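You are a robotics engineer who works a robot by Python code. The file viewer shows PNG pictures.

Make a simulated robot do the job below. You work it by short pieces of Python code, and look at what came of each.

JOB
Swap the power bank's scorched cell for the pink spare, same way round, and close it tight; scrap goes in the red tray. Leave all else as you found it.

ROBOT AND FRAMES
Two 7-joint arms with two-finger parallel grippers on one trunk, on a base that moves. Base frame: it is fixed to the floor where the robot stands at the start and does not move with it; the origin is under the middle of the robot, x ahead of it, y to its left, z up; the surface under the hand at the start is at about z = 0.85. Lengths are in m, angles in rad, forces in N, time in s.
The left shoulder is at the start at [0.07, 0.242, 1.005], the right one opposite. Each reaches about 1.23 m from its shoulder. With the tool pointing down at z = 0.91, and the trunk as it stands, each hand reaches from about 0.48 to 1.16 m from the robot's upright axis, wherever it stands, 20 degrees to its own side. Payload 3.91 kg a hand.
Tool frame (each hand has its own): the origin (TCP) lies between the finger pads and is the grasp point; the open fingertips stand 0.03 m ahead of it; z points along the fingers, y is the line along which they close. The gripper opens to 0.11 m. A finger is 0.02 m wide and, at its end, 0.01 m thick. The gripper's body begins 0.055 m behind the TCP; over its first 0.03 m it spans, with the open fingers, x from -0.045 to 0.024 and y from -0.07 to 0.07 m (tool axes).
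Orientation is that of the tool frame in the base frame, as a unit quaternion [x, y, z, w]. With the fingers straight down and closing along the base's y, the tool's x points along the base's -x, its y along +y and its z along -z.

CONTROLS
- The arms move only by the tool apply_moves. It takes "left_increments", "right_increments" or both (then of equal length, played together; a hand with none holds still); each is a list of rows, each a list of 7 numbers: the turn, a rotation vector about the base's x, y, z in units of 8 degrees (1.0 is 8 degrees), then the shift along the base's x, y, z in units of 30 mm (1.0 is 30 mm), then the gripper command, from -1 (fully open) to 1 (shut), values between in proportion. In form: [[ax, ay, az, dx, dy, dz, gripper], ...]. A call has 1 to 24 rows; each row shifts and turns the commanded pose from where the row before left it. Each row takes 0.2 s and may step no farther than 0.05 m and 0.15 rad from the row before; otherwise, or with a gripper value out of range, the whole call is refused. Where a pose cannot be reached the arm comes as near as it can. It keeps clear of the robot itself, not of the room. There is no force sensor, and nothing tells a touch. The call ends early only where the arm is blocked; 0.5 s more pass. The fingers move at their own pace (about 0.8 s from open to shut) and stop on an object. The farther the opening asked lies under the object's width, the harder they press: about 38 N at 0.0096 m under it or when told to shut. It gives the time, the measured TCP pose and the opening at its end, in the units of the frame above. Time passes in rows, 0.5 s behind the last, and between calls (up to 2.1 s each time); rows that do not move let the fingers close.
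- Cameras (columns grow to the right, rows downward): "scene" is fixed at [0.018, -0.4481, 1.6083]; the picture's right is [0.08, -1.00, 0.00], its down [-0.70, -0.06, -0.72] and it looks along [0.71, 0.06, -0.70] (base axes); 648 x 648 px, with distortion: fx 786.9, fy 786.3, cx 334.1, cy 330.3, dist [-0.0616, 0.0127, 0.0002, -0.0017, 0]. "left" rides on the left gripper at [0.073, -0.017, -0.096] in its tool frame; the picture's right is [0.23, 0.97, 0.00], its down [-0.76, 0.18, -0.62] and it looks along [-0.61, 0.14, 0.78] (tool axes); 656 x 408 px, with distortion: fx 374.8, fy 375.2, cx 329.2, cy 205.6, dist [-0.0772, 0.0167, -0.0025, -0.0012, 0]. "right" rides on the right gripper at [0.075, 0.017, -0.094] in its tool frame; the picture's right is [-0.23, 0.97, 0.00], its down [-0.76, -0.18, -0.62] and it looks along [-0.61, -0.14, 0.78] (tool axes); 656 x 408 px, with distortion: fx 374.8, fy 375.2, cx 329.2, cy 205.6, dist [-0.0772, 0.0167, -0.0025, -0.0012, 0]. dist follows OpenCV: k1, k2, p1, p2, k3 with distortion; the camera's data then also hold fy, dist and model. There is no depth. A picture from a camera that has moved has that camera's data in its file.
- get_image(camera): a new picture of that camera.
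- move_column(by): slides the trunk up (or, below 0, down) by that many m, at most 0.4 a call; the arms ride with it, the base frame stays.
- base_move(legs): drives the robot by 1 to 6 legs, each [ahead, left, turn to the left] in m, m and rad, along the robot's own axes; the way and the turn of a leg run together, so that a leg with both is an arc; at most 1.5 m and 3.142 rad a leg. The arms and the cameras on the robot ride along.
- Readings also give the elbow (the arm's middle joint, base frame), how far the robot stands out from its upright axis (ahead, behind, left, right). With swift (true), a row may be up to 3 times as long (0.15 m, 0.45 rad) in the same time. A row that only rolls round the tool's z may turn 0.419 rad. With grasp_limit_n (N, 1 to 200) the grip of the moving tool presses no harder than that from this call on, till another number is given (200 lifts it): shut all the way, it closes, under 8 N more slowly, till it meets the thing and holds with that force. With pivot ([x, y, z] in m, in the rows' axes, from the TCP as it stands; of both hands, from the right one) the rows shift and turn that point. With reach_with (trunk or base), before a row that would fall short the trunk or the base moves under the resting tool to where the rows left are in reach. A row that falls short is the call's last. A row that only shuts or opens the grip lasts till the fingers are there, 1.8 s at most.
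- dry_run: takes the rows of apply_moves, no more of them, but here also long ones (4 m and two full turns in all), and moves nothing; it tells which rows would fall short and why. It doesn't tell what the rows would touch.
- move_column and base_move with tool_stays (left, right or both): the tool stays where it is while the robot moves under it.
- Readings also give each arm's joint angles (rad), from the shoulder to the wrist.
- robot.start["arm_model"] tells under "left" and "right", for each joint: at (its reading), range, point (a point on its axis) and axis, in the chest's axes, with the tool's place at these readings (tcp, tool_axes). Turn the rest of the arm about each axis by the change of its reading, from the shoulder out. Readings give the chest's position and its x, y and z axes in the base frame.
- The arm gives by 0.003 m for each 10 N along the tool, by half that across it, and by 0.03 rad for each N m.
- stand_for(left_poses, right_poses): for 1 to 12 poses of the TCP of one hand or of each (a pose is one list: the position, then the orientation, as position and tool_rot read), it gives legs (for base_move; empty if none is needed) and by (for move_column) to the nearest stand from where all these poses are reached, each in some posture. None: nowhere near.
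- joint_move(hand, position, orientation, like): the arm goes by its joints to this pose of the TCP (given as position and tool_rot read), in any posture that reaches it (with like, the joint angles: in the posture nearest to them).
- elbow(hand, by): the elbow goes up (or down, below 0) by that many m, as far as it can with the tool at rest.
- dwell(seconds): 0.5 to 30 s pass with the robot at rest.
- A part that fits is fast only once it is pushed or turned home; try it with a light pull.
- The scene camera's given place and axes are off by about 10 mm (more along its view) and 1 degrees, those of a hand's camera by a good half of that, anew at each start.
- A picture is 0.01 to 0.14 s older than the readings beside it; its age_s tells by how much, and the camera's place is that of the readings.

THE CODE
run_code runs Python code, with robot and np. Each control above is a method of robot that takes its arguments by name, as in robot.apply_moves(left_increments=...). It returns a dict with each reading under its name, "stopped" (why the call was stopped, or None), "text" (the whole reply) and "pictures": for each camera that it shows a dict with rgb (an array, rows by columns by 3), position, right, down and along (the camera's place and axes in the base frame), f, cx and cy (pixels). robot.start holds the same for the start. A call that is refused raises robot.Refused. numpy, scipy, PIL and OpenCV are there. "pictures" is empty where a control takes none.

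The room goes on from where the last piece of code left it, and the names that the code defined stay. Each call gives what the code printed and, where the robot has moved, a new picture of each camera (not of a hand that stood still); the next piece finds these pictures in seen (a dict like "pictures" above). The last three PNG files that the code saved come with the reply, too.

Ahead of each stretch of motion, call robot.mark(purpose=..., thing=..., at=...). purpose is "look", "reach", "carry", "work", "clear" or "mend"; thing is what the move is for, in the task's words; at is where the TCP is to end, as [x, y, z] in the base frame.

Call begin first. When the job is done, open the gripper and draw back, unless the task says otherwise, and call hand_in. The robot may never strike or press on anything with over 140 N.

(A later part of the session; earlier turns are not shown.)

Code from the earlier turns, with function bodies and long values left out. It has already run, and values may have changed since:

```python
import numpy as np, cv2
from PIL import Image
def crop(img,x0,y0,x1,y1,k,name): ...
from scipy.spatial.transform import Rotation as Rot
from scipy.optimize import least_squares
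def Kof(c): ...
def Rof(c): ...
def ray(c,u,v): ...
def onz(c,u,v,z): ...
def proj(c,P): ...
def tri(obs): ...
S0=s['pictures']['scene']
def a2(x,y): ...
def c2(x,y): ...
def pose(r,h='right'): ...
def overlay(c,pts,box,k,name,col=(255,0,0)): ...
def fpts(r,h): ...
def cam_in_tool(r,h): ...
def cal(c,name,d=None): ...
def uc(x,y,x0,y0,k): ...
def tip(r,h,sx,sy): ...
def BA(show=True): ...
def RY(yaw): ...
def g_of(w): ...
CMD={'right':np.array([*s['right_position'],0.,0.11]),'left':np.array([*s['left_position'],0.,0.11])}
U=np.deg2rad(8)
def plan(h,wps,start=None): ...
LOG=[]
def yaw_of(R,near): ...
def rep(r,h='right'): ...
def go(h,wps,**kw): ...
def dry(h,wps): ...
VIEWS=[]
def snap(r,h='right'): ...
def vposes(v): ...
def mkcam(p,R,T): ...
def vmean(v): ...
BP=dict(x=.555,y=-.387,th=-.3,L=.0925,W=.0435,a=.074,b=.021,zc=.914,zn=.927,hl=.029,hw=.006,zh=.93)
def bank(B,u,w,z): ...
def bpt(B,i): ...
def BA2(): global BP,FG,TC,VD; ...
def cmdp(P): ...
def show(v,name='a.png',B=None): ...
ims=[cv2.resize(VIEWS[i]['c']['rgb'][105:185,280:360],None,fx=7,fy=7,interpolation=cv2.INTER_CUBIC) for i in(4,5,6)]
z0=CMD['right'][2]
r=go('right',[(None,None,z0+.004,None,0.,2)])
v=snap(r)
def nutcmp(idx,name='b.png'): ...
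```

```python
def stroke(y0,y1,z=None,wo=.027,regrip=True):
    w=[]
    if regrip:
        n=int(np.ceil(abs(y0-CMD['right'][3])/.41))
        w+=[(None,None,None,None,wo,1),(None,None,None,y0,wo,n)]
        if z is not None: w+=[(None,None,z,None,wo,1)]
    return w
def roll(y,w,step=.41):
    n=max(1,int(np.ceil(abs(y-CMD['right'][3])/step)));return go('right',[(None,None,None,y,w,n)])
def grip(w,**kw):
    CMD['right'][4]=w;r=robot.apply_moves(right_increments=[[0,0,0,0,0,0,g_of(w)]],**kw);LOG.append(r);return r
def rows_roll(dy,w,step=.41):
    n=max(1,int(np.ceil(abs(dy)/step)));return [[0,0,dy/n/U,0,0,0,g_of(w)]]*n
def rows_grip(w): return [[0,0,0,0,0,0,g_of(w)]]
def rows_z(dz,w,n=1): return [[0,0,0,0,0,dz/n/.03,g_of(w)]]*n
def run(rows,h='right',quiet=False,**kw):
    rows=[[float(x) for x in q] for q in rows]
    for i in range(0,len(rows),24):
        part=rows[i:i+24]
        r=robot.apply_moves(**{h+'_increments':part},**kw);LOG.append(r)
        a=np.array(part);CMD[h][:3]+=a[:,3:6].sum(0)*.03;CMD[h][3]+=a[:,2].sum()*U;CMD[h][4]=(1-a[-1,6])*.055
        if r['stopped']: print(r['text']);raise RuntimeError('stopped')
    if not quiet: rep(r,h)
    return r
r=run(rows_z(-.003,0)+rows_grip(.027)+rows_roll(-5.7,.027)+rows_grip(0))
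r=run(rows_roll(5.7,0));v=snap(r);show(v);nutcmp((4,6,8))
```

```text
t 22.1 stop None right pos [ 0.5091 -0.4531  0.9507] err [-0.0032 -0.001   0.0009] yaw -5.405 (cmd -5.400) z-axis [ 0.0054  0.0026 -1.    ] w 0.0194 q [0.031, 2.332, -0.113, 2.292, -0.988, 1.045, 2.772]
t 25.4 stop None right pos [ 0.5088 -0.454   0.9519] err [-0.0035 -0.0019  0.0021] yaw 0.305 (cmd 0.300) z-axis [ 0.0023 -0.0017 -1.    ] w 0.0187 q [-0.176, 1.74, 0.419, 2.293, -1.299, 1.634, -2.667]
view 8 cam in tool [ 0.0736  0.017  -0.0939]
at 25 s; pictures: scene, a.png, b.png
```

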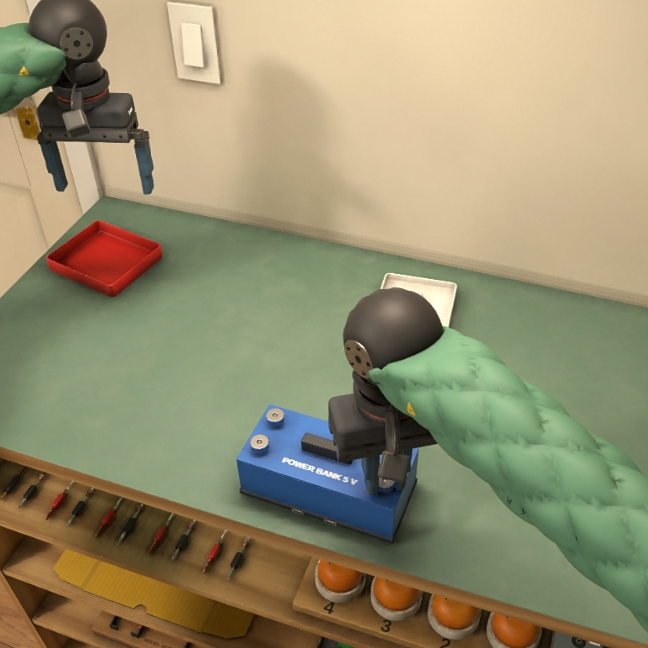

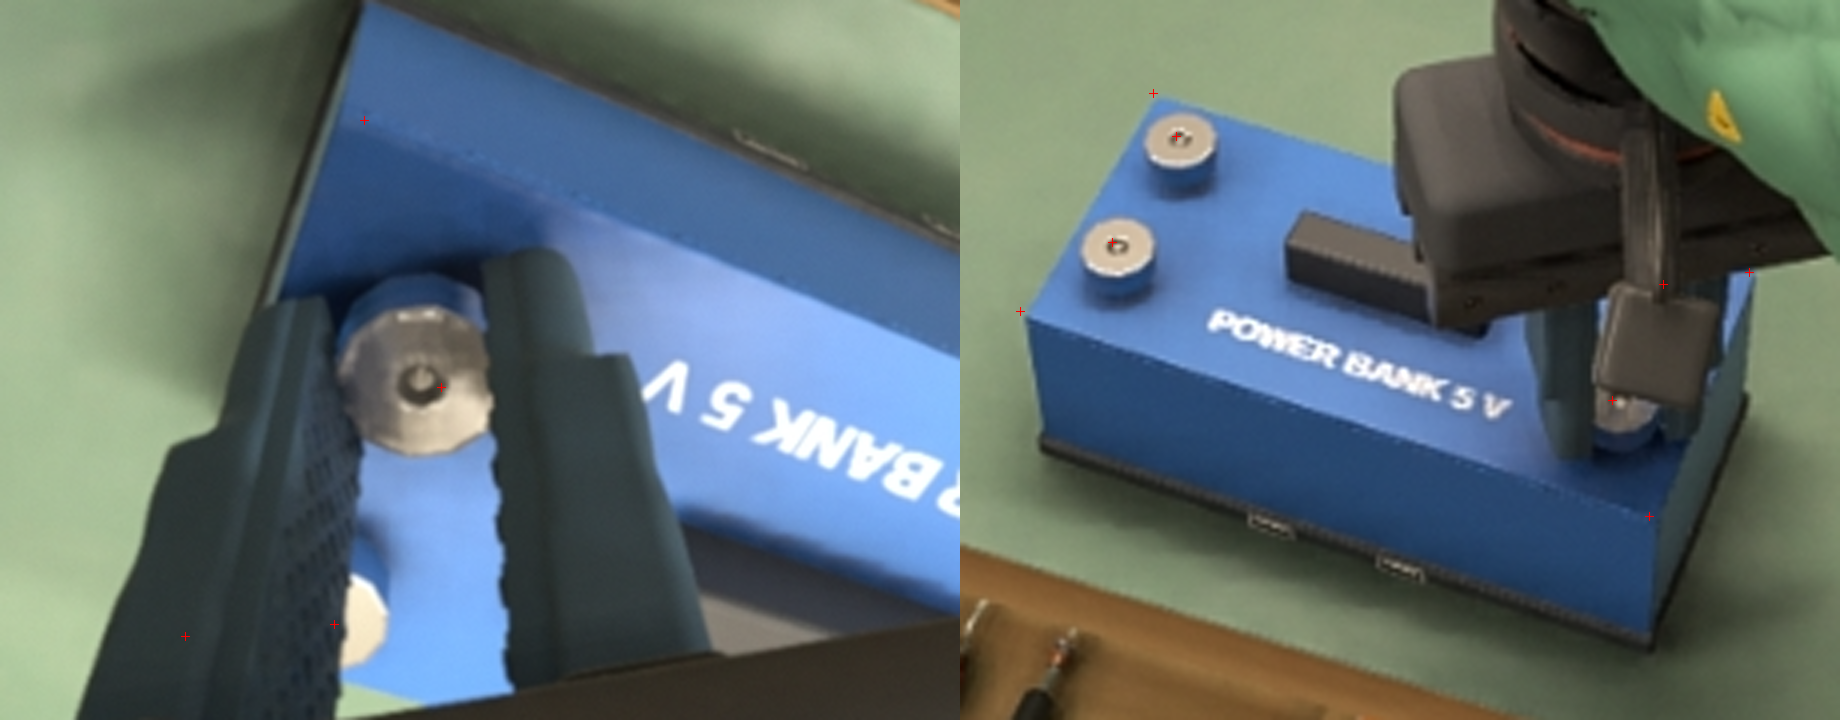

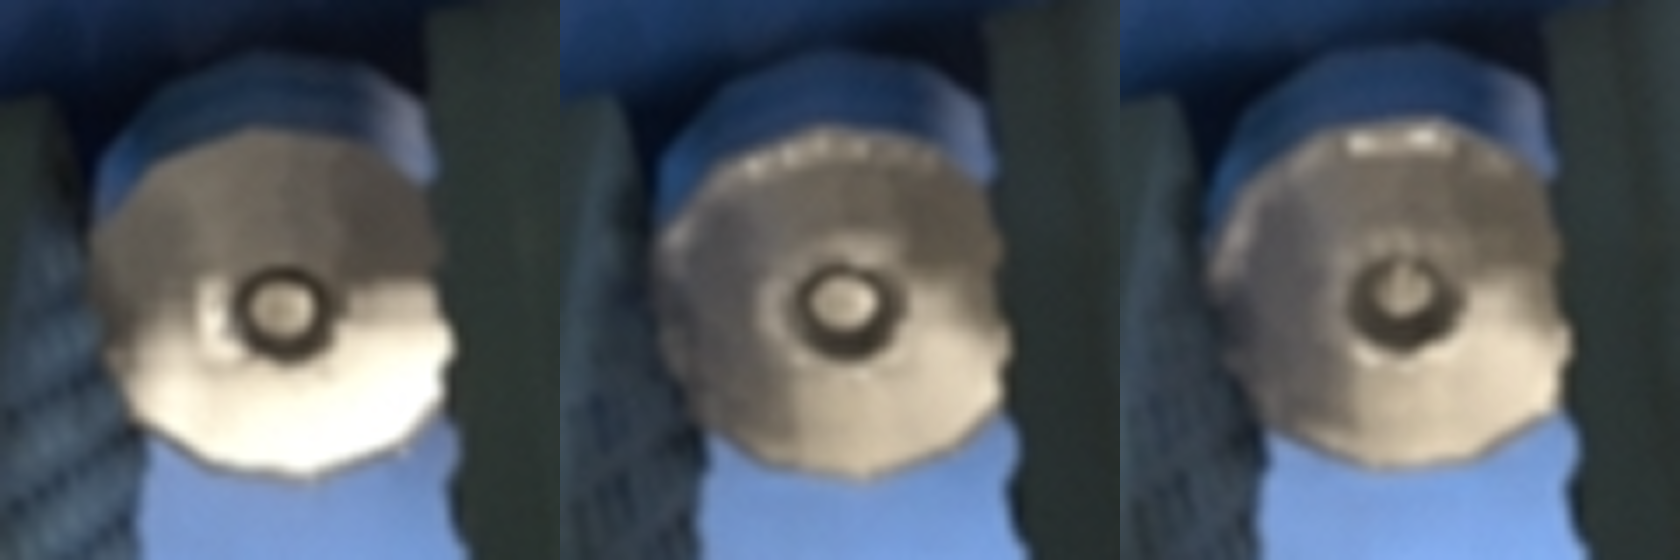

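```python
r=run(rows_z(.004,0,2));v=snap(r);nutcmp((4,8,9));print(r['text'])
```

```text
t 26.2 stop None right pos [ 0.5104 -0.4543  0.952 ] err [-0.0019 -0.0022 -0.0018] yaw 0.309 (cmd 0.300) z-axis [ 0.0026 -0.0036 -1.    ] w 0.0187 q [-0.176, 1.742, 0.419, 2.293, -1.299, 1.637, -2.665]
view 9 cam in tool [ 0.075   0.0188 -0.0936]
t: 26.2
left_position: [0.887, -0.0595, 1.0658]
left_tool_rot: [0.0, 1.0, 0.001, -0.001]
left_width: 0.1101
left_joint angles: [1.751, 0.23, -1.347, 1.218, -1.497, 1.873, -2.124]
left_elbow: [0.5936, 0.3324, 1.1104]
right_position: [0.5104, -0.4543, 0.952]
right_tool_rot: [-0.154, 0.988, -0.002, 0.001]
right_width: 0.0187
right_joint angles: [-0.176, 1.742, 0.419, 2.293, -1.299, 1.637, -2.665]
right_elbow: [0.123, -0.7734, 1.1061]
right joints allow a turn about the tool's z of: [6.109, -0.349]
trunk travel left (down, up): [-0.45, 0.49]
robot x, y, heading: [0.0005, -0.0005, 0.001]
stands out: [0.949, 0.27, 0.418, 0.869]
chest position: [0.0091, -0.0058, 1.0055]
chest axes: [[1.0, 0.0003, -0.0088], [-0.0002, 1.0, 0.0046], [0.0088, -0.0046, 1.0]]
at 26 s; pictures: scene, b.png
```

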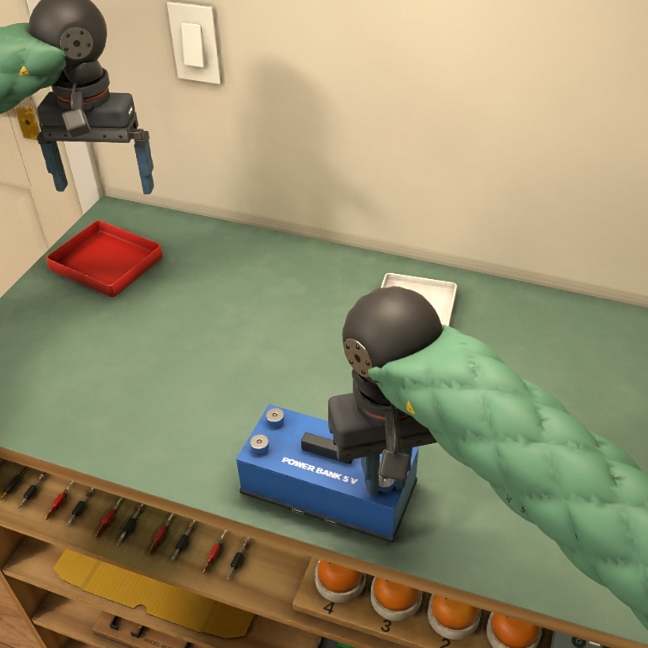

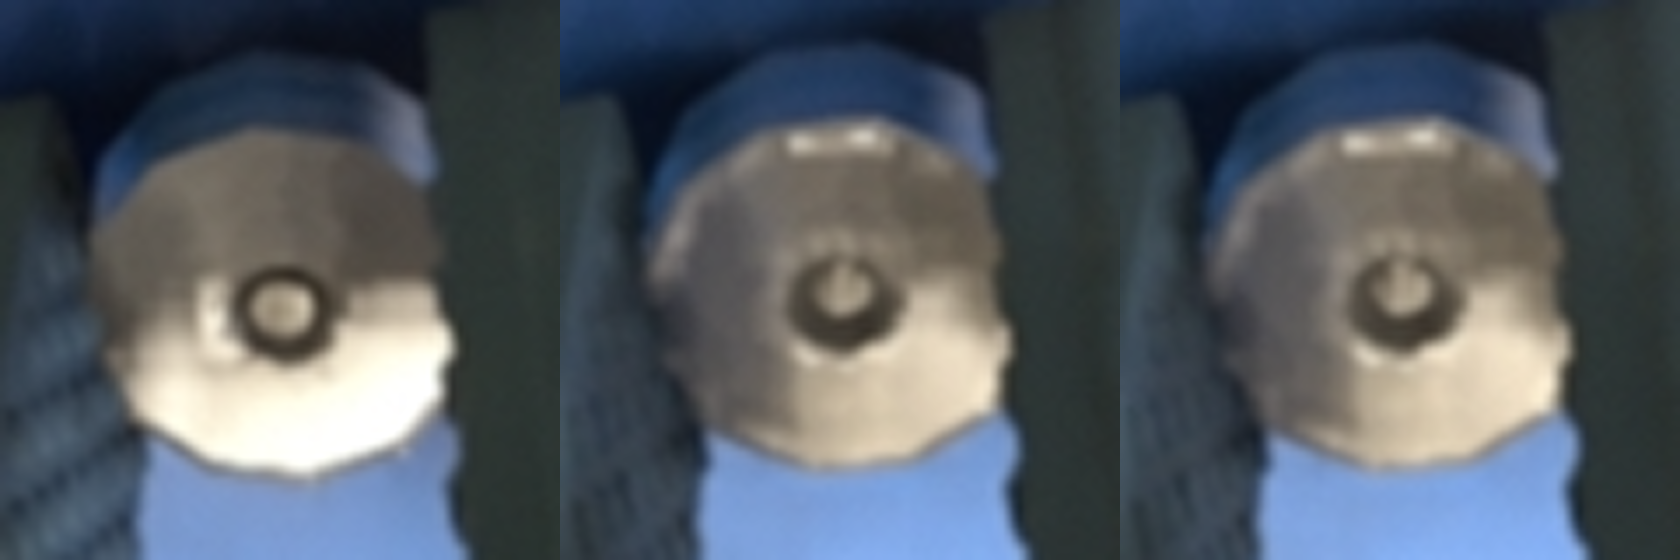

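```python
r=run(rows_z(-.003,0)+rows_grip(.027)+rows_roll(-5.7,.027));v=snap(r);show(v)
c0=mkcam(np.zeros(3),Rot.identity(),TC)
def intool(u,v,zt):
    return onz(c0,u,v,zt)
print(intool(*uc(285,312,280,105,7),.020))
nutcmp((4,9,10))
```

```text
t 30.3 stop None right pos [ 0.5101 -0.4527  0.9523] err [-0.0022 -0.0006  0.0015] yaw -5.405 (cmd -5.400) z-axis [-0.0007  0.0063 -1.    ] w 0.0265 q [0.031, 2.321, -0.106, 2.29, -0.991, 1.058, 2.773]
view 10 cam in tool [ 0.0762  0.0176 -0.092 ]
[-0.0002  0.0002  0.02  ]
at 30 s; pictures: scene, right, a.png, b.png
```

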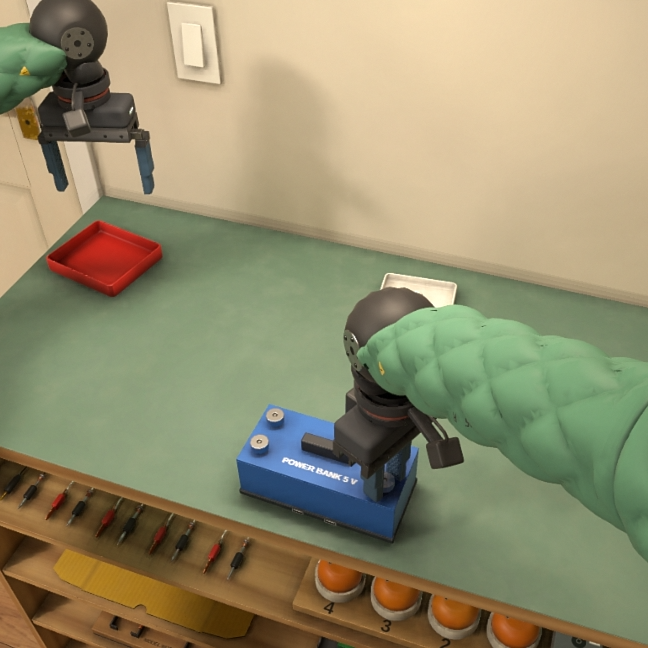

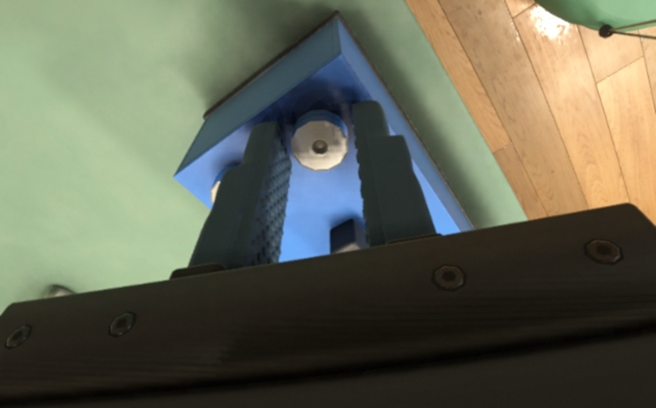

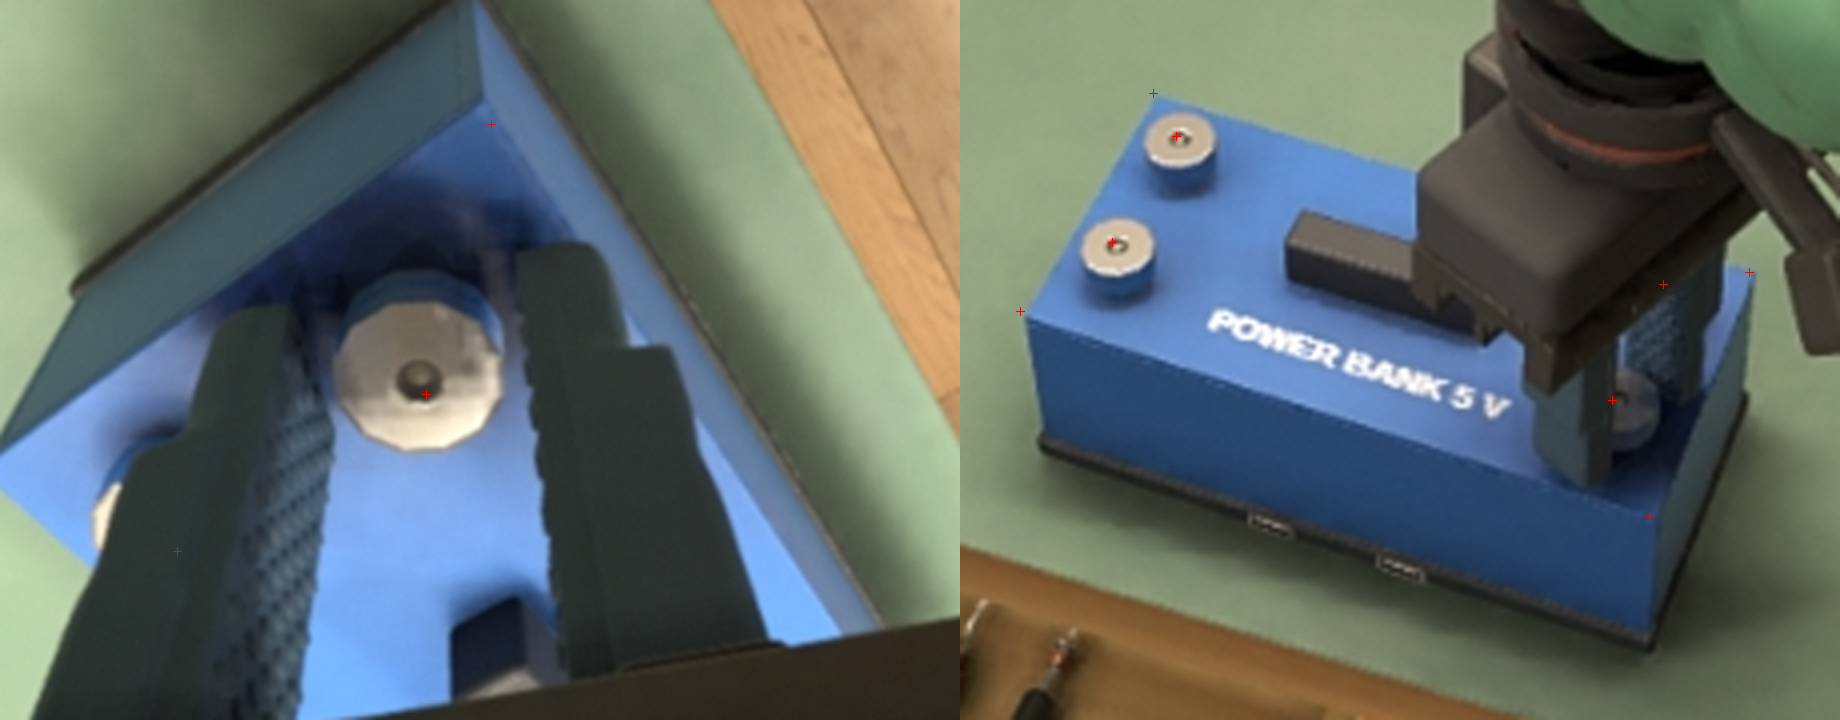

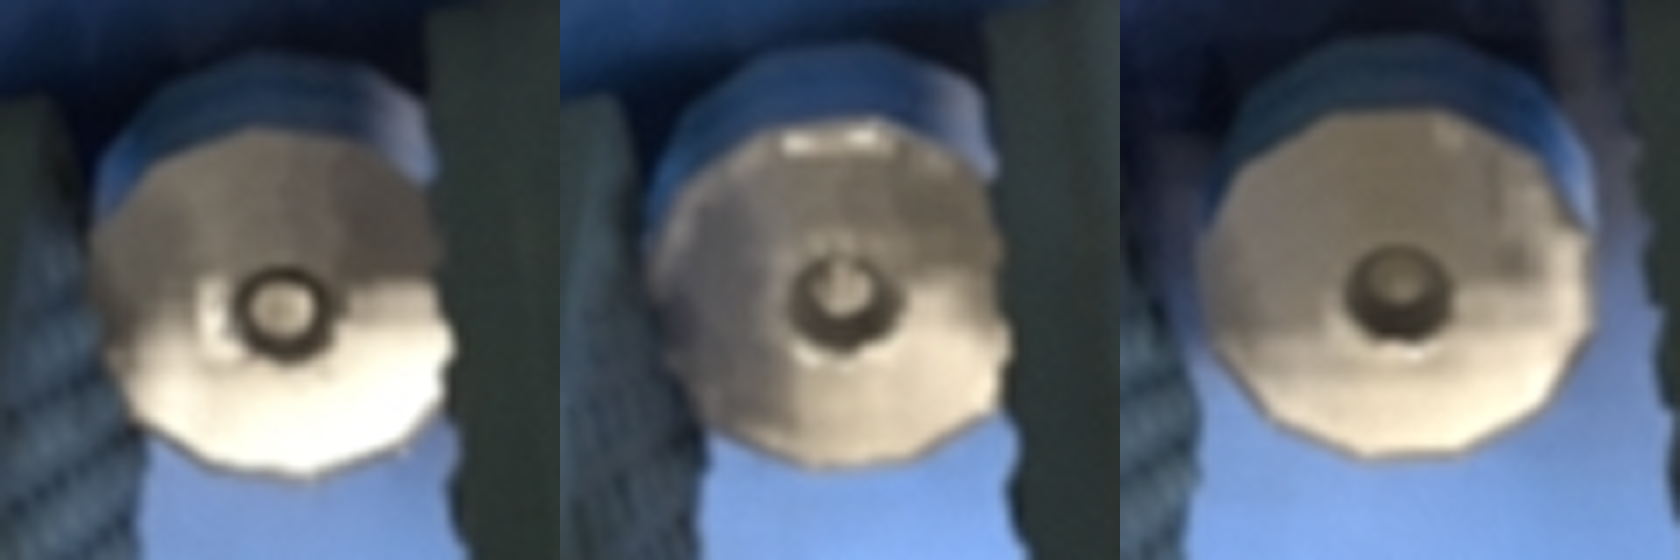

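```python
r=run(rows_grip(0)+rows_roll(5.7,0)+rows_z(.004,0,2));v=snap(r);nutcmp((4,9,11))
```

```text
t 34.4 stop None right pos [ 0.5108 -0.4531  0.9524] err [-0.0015 -0.001  -0.0024] yaw 0.297 (cmd 0.300) z-axis [ 0.0006 -0.004  -1.    ] w 0.0183 q [-0.171, 1.745, 0.417, 2.292, -1.293, 1.634, -2.658]
view 11 cam in tool [ 0.0755  0.0168 -0.0941]
at 34 s; pictures: scene, right, b.png
```

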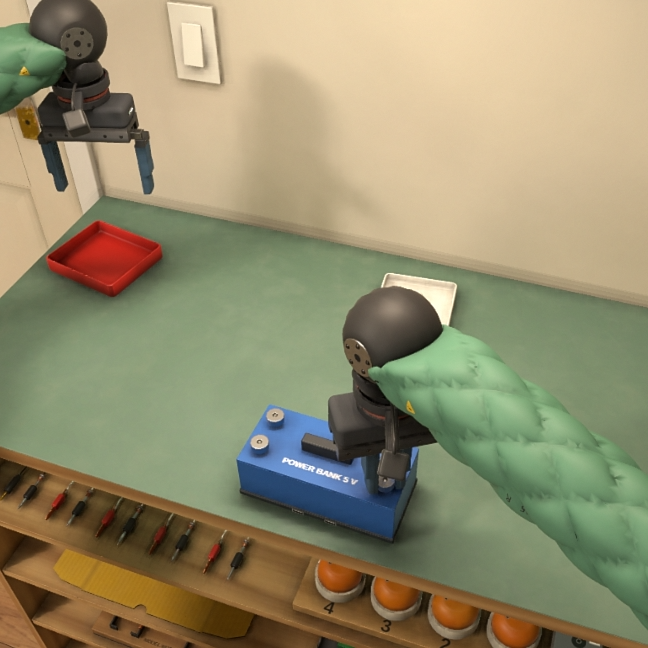

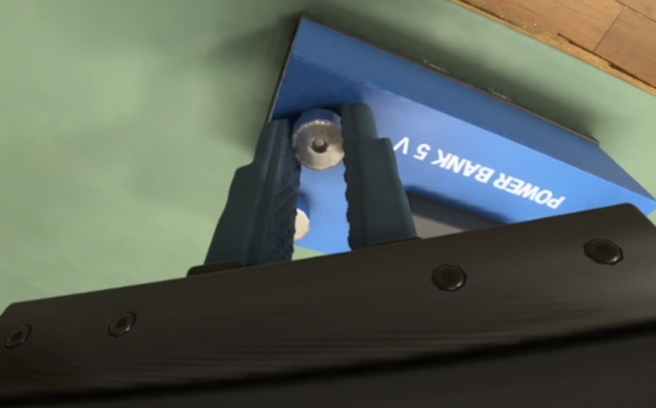

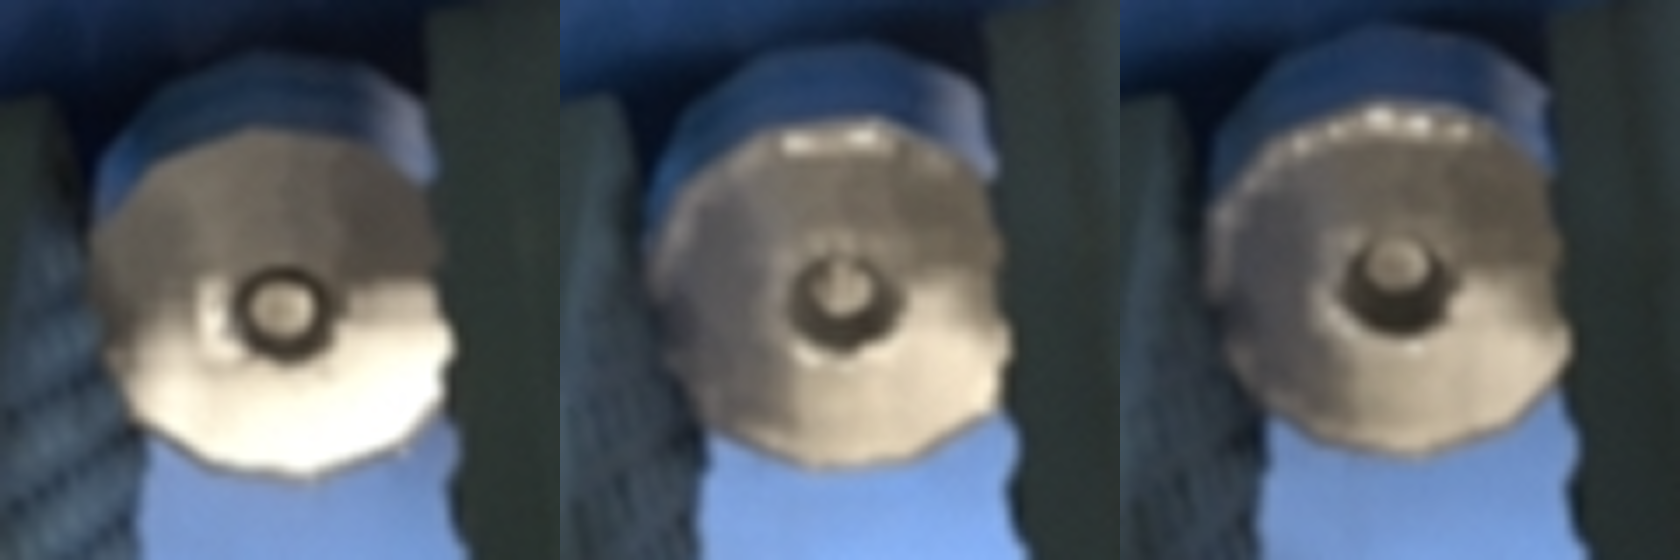

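```python
r=run(rows_z(-.0037,0)+rows_grip(.027)+rows_roll(-5.7,.027)+rows_grip(0),quiet=True);rep(r)
r=run(rows_roll(5.7,0)+rows_z(.004,0,2));v=snap(r);nutcmp((4,11,12));show(v)
```

```text
t 38.7 stop None right pos [ 0.509  -0.4533  0.9515] err [-0.0033 -0.0012  0.0004] yaw -5.401 (cmd -5.400) z-axis [ 0.0027 -0.001  -1.    ] w 0.0193 q [0.037, 2.3, -0.096, 2.292, -1.012, 1.077, 2.794]
t 42.4 stop None right pos [ 0.5101 -0.4516  0.955 ] err [-0.0022  0.0005 -0.0001] yaw 0.297 (cmd 0.300) z-axis [ 0.0003 -0.002  -1.    ] w 0.0186 q [-0.169, 1.752, 0.419, 2.29, -1.285, 1.634, -2.66]
view 12 cam in tool [ 0.0743  0.0164 -0.0929]
at 42 s; pictures: scene, b.png, a.png
```

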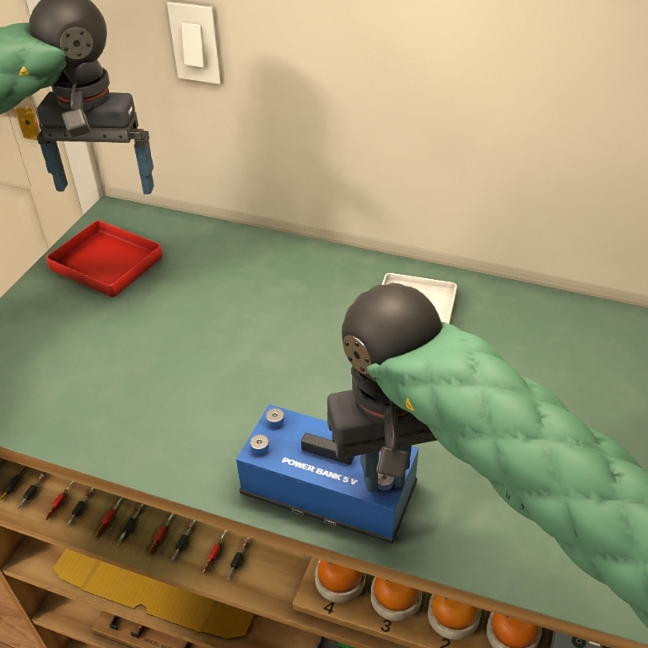

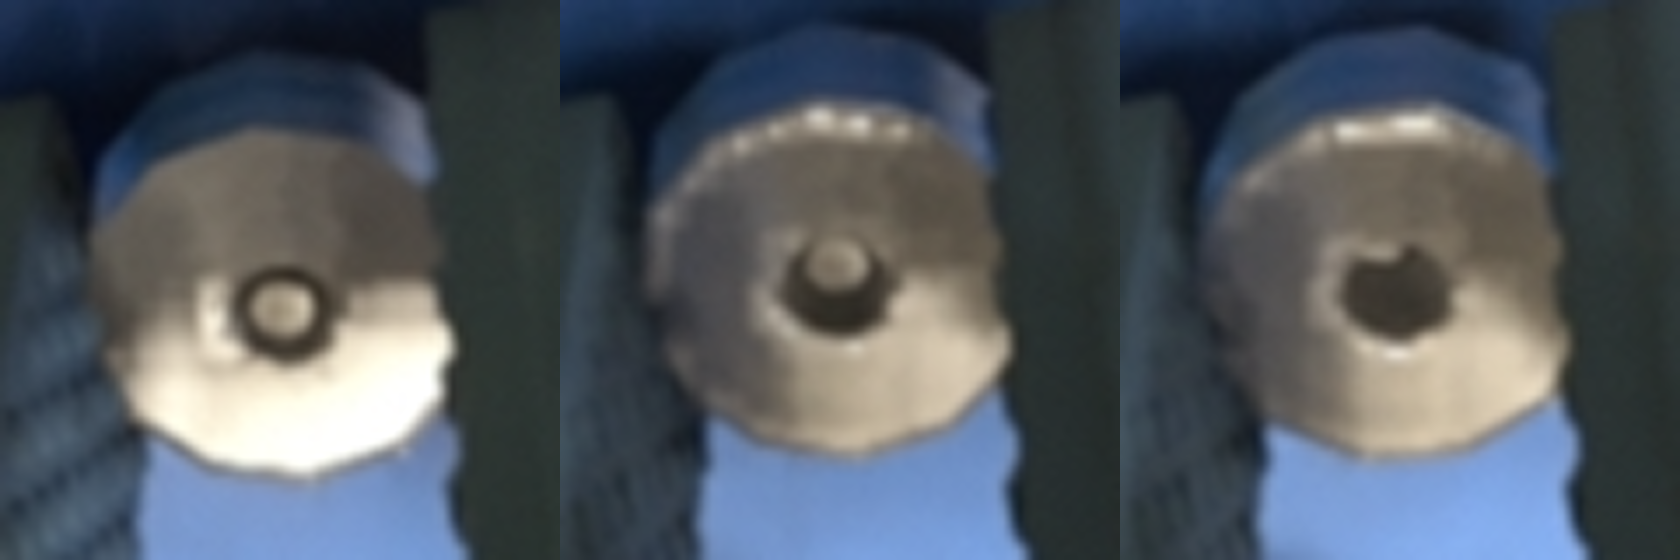

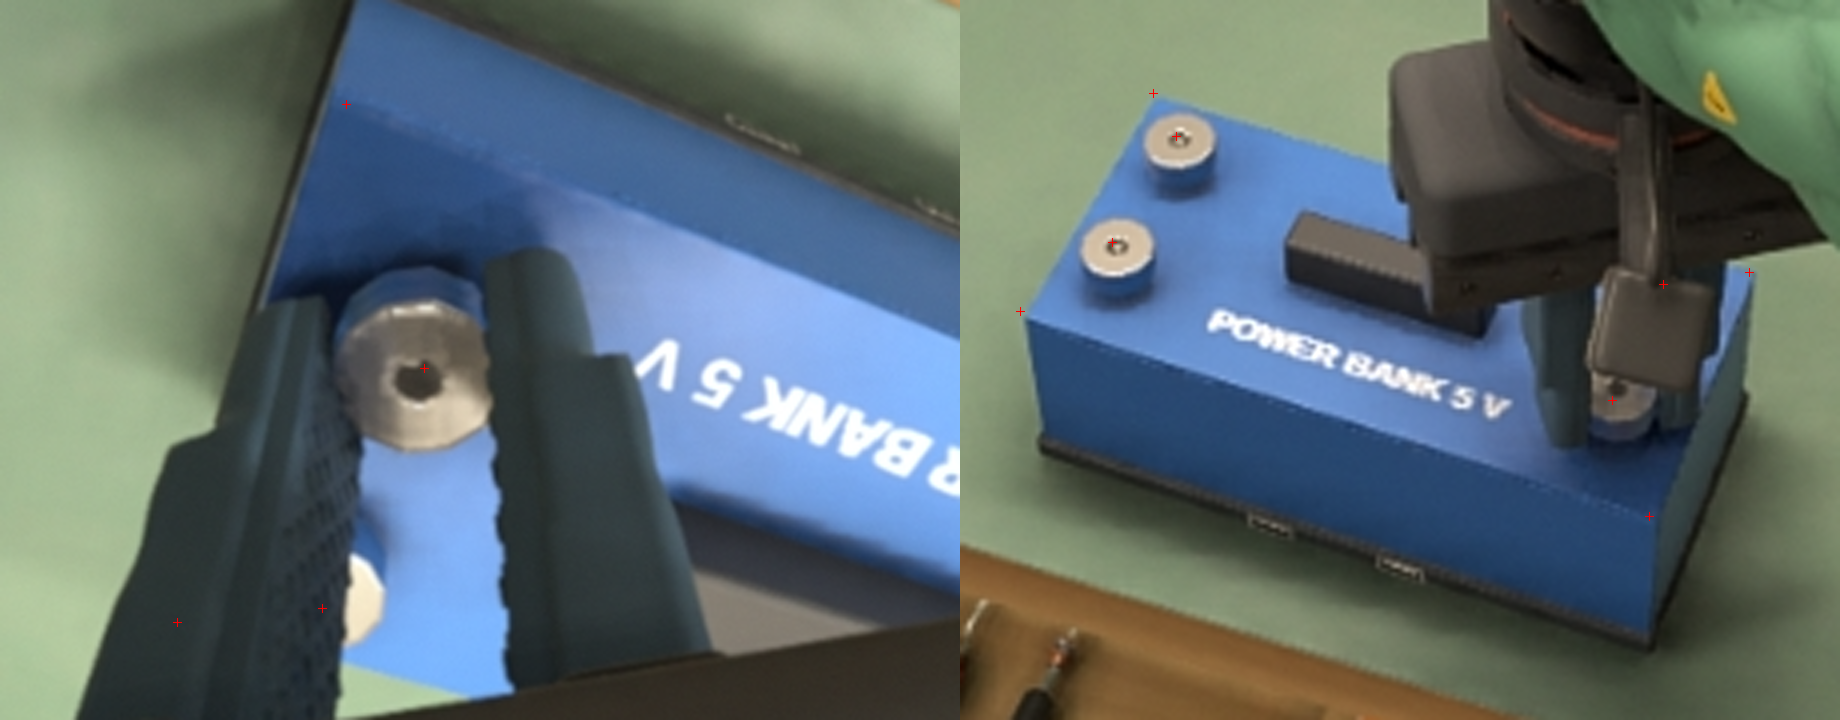

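```python
def vcam(i):
    v=VIEWS[i];p,R=vmean(v)
    if i in VD: p=p+VD[i][:3];R=Rot.from_rotvec(VD[i][3:])*R
    return mkcam(p,R,TC)|{'rgb':v['c']['rgb']}
Sc=cal(S0,'scene')
def tobank(P,B=None):
    B=B or BP;c,s_=np.cos(B['th']),np.sin(B['th']);d=P[:2]-[B['x'],B['y']];return np.array([-s_*d[0]+c*d[1],c*d[0]+s_*d[1],P[2]])
pts=[bank(BP,su*(BP['L']+.001),sw*(BP['W']+.001),z) for su in(-1,1) for sw in(-1,1) for z in(.85,.855,.86)]
a=overlay(Sc,pts,(225,440,425,550),7,'a.png')
b=overlay(vcam(3),pts,(180,0,400,110),7,'b.png')
b=overlay(vcam(0),pts,(470,0,570,90),8,'c.png')
```

```text
at 42 s; pictures: a.png, b.png, c.png
```

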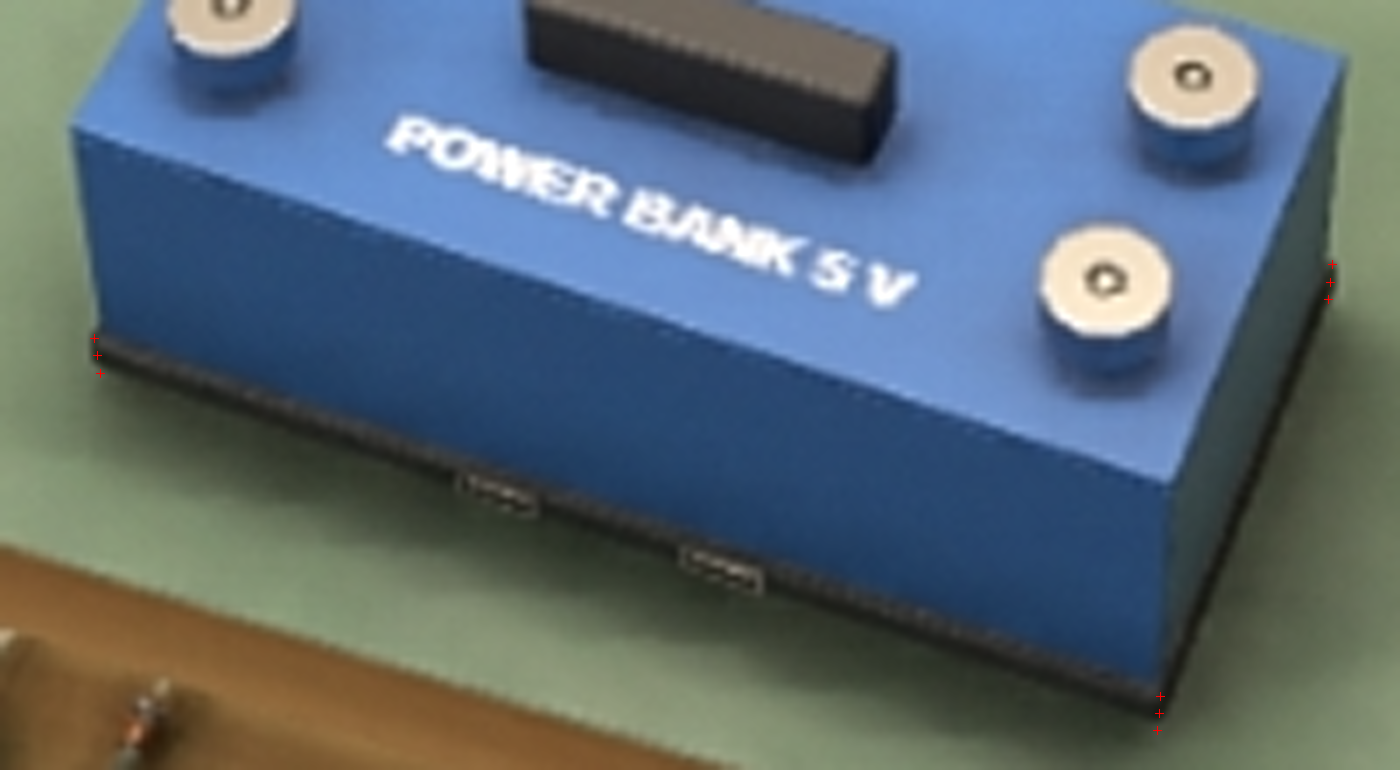

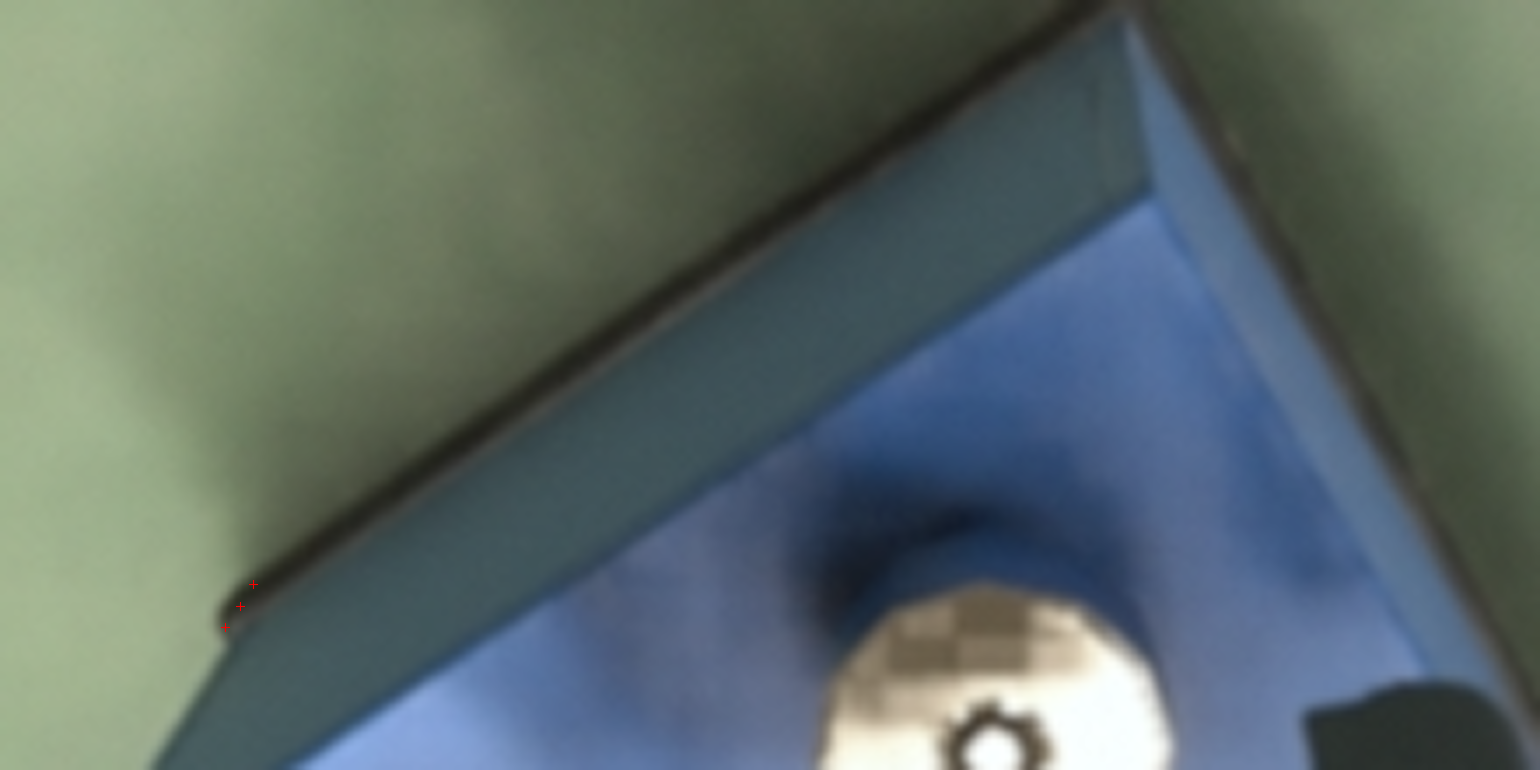

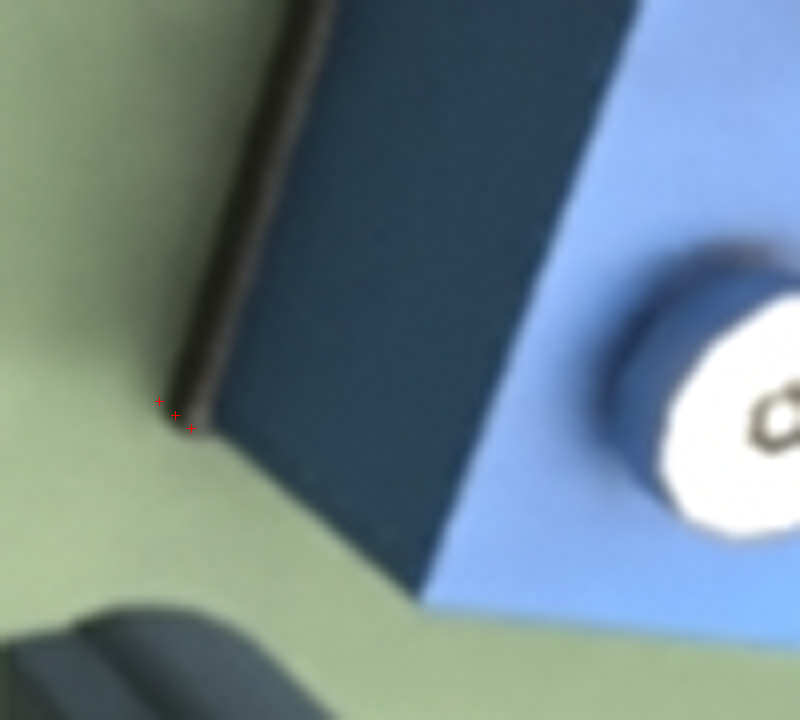

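```python
from scipy.interpolate import PchipInterpolator
def curve(pts,n,h='right',ease=True):
    """pts: list of (x,y,z,yaw,w) after the current; smooth curve, n rows"""
    P=[CMD[h].copy()]
    for p in pts: P.append(np.array([P[-1][i] if p[i] is None else p[i] for i in range(5)],float))
    P=np.array(P);d=np.linalg.norm(np.diff(P[:,:3],axis=0),axis=1)+np.abs(np.diff(P[:,3]))*.03+1e-4
    t=np.r_[0,np.cumsum(d)]/d.sum();f=PchipInterpolator(t,P)
    u=np.linspace(0,1,n+1)
    if ease: u=.5*u+.5*(3*u**2-2*u**3)
    Q=f(u);D=np.diff(Q,axis=0)
    rows=[[0,0,D[i,3]/U,*(D[i,:3]/.03),g_of(Q[i+1,4])] for i in range(n)]
    print('max step %.3f m %.3f rad'%(np.linalg.norm(D[:,:3],axis=1).max(),np.abs(D[:,3]).max()))
    return rows
PARK={'NR':bank(BP,-.105,.115,0),'FR':bank(BP,-.05,.115,0),'NL':bank(BP,.04,.115,0),'FL':bank(BP,.095,.115,0)}
print(PARK)
t=cmdp(PARK['NR']+[0,0,.8855]);c=CMD['right']
robot.mark(purpose="carry",thing="near right thumb nut to the table",at=[float(x) for x in t])
rows=curve([(None,None,.972,None,0),(c[0]+.02,c[1]-.012,.985,0,0),(t[0]-.025,t[1]+.003,.975,-.9,0),(t[0],t[1],.93,-1.5,0),(t[0],t[1],.893,-1.75,0)],21)
```

```text
{'NR': array([ 0.631 , -0.5214,  0.    ]), 'FR': array([ 0.6474, -0.4689,  0.    ]), 'NL': array([ 0.6741, -0.3829,  0.    ]), 'FL': array([ 0.6905, -0.3304,  0.    ])}
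max step 0.015 m 0.150 rad
at 42 s; pictures: none, as the robot has not moved
```

```python
def path(pts,n,yaw=None,h='right',w=None,y0=0,y1=None,ease=.6):
    """smooth curve through xyz pts; yaw linear over rows y0..y1; w: list of (row fraction,width)"""
    P=np.array([CMD[h][:3]]+[list(p) for p in pts],float)
    d=np.linalg.norm(np.diff(P,axis=0),axis=1)+.006;t=np.r_[0,np.cumsum(d)]/d.sum();f=PchipInterpolator(t,P)
    k=np.arange(n+1);u=k/n;u2=(1-ease)*u+ease*(3*u**2-2*u**3);Q=f(u2)
    y1=n if y1 is None else y1;ya=CMD[h][3];yb=ya if yaw is None else yaw
    Y=np.interp(k,[y0,y1],[ya,yb])
    W=np.full(n+1,CMD[h][4]) if w is None else np.interp(u,[0]+[a for a,b in w],[CMD[h][4]]+[b for a,b in w])
    D=np.diff(Q,axis=0);dY=np.diff(Y)
    assert np.linalg.norm(D,axis=1).max()<.05 and np.abs(dY).max()<.15,(np.linalg.norm(D,axis=1).max(),np.abs(dY).max())
    return [[0,0,dY[i]/U,*(D[i]/.03),g_of(W[i+1])] for i in range(n)]
c=CMD['right'].copy()
rows=path([(c[0],c[1],.972),(c[0]+.02,c[1]-.012,.985),(t[0]-.025,t[1]+.003,.975),(t[0],t[1],.93),(t[0],t[1],.893)],20,yaw=-2.5,y0=1)
r=run(rows);v=snap(r)
crop(v['s']['rgb'],330,300,500,480,5,'a.png')
```

```text
t 46.9 stop None right pos [ 0.631  -0.5228  0.8937] err [-0.0018 -0.0005  0.0007] yaw -2.496 (cmd -2.500) z-axis [ 0.  0. -1.] w 0.0186 q [-0.326, 2.049, 0.202, 2.005, -1.216, 1.246, -0.14]
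view 13 cam in tool [ 0.0756  0.0178 -0.0943]
at 47 s; pictures: scene, right, a.png
```

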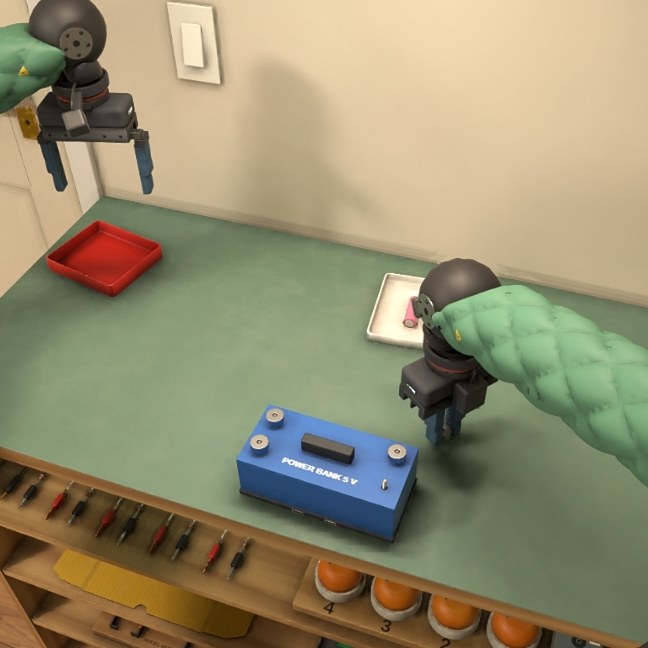

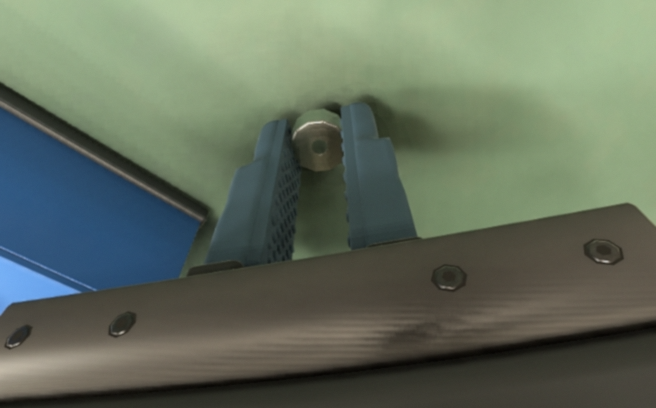

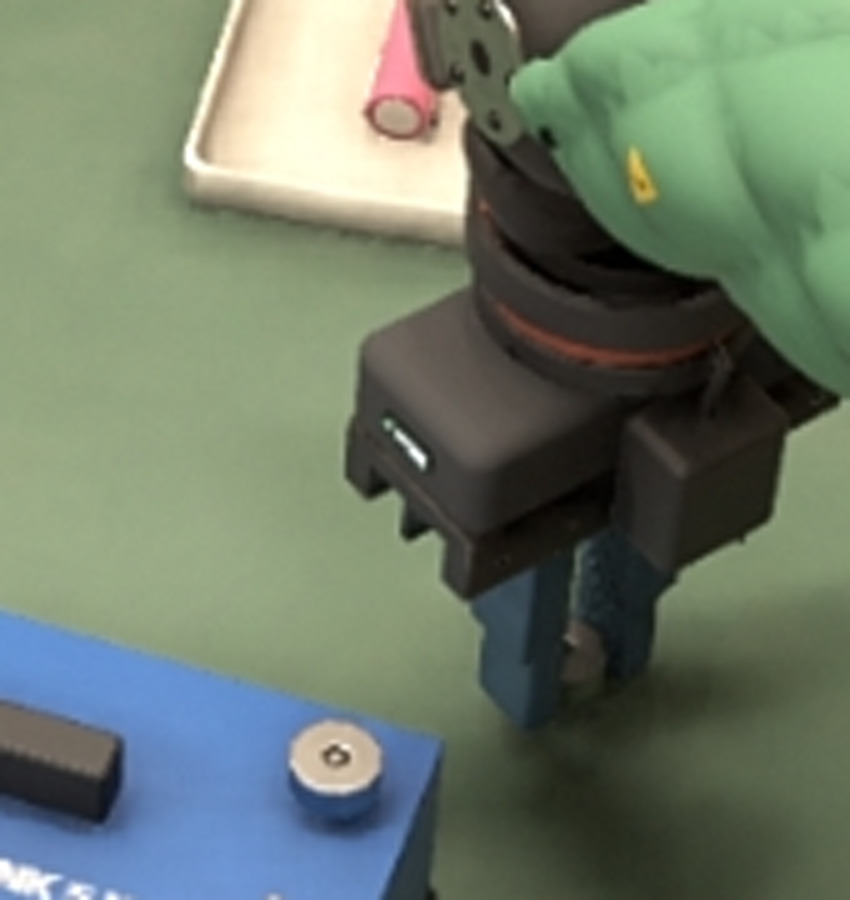

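```python
from scipy.ndimage import map_coordinates,gaussian_filter
BP0=dict(BP)
def bankv(B,u,w,z):
    c,s_=np.cos(B['th']),np.sin(B['th']);return np.stack([B['x']+c*w-s_*u,B['y']+s_*w+c*u,z+0*u],-1)
def samp(img,uv): return np.stack([map_coordinates(img[...,k],[uv[:,1],uv[:,0]],order=1,mode='nearest') for k in range(3)],-1)
def blur(c,sg=.8): return gaussian_filter(c['rgb'].astype(float),(sg,sg,0))
uu,ww=np.meshgrid(np.arange(-.096,.0961,.001),np.arange(-.047,.0471,.001));uu=uu.ravel();ww=ww.ravel()
edge=(np.abs(np.abs(uu)-BP['L'])<.003)|(np.abs(np.abs(ww)-BP['W'])<.003)
txt=(np.abs(uu)<.05)&(ww<-.012)&(ww>-.035)
nutz=((np.abs(np.abs(uu)-.074)<.022)&(ww>.025))
mk=(edge&~nutz)|txt;TU,TW=uu[mk],ww[mk]
REF=samp(blur(S0),proj(Sc,bankv(BP0,TU,TW,BP0['zc'])))
def track(img,B=None,z=None,verbose=True):
    B=dict(B or BP);z=BP0['zc'] if z is None else z
    x=np.array([B['x'],B['y'],B['th'],1.])
    for sg in(1.6,.8):
        I=blur(img,sg);ref=samp(blur(S0,sg),proj(Sc,bankv(BP0,TU,TW,BP0['zc'])))
        def f(x): return (samp(I,proj(Sc,bankv(dict(x=x[0],y=x[1],th=x[2]),TU,TW,z)))*x[3]-ref).ravel()
        o=least_squares(f,x,loss='cauchy',f_scale=8,x_scale=[.001,.001,.01,.05],diff_step=1e-5);x=o.x
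    B.update(x=x[0],y=x[1],th=x[2])
    if verbose: print('bank',x,'moved',x[:3]-[BP0['x'],BP0['y'],BP0['th']],'med res %.1f'%np.median(np.abs(o.fun)))
    return B
BP=track(VIEWS[13]['s'])
r=run(rows_z(-.006,0,2)+rows_z(-.003,0,2));v=snap(r)
```

```text
bank [ 0.5514 -0.3886 -0.2956  1.0008] moved [-0.0011 -0.0017  0.0061] med res 1.4
t 48.0 stop None right pos [ 0.6304 -0.5226  0.8848] err [-0.0024 -0.0003  0.0008] yaw -2.494 (cmd -2.500) z-axis [-0.0006  0.0019 -1.    ] w 0.0186 q [-0.337, 2.047, 0.199, 2.009, -1.225, 1.234, -0.138]
view 14 cam in tool [ 0.073   0.0178 -0.0928]
at 48 s; pictures: scene, right
```

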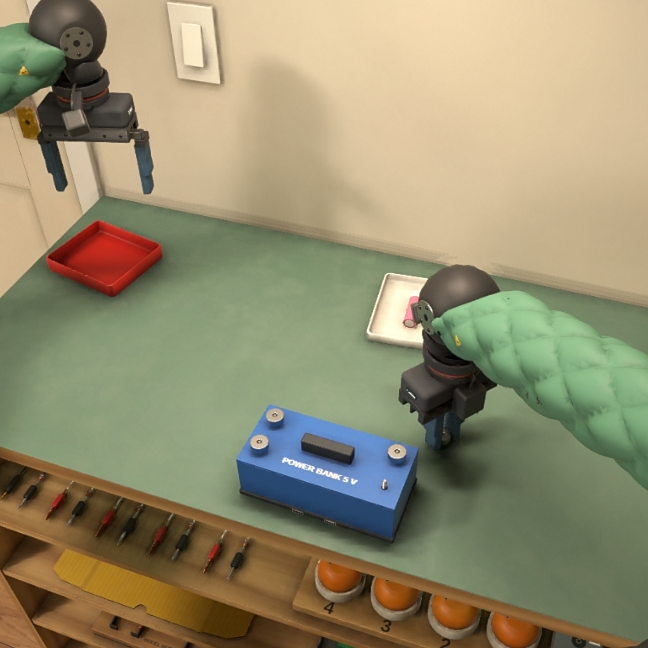

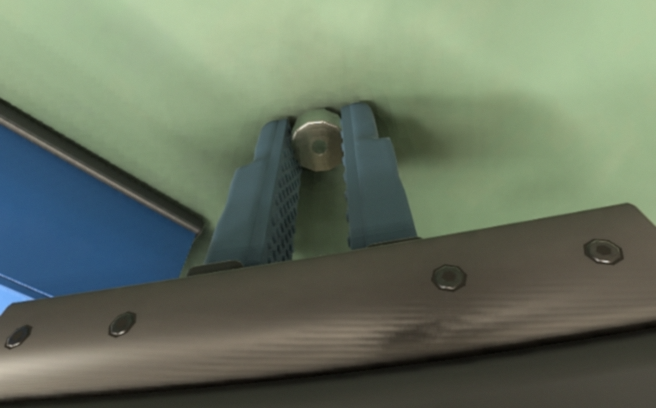

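```python
r=run(rows_z(-.0025,0,2));v=snap(r);nutcmp((13,14,15))
for i in(13,14,15): print(vposes(VIEWS[i])[2]-VIEWS[i]['cmd'][:3])
```

```text
t 48.7 stop None right pos [ 0.6317 -0.5225  0.8839] err [-0.0011 -0.0002  0.0024] yaw -2.494 (cmd -2.500) z-axis [-0.0025  0.0013 -1.    ] w 0.0186 q [-0.34, 2.047, 0.199, 2.011, -1.227, 1.23, -0.136]
view 15 cam in tool [ 0.0731  0.0173 -0.0927]
[-0.001  -0.0006  0.001 ]
[-0.0037 -0.002  -0.0004]
[-0.0023 -0.0017  0.0011]
at 49 s; pictures: scene, b.png
```

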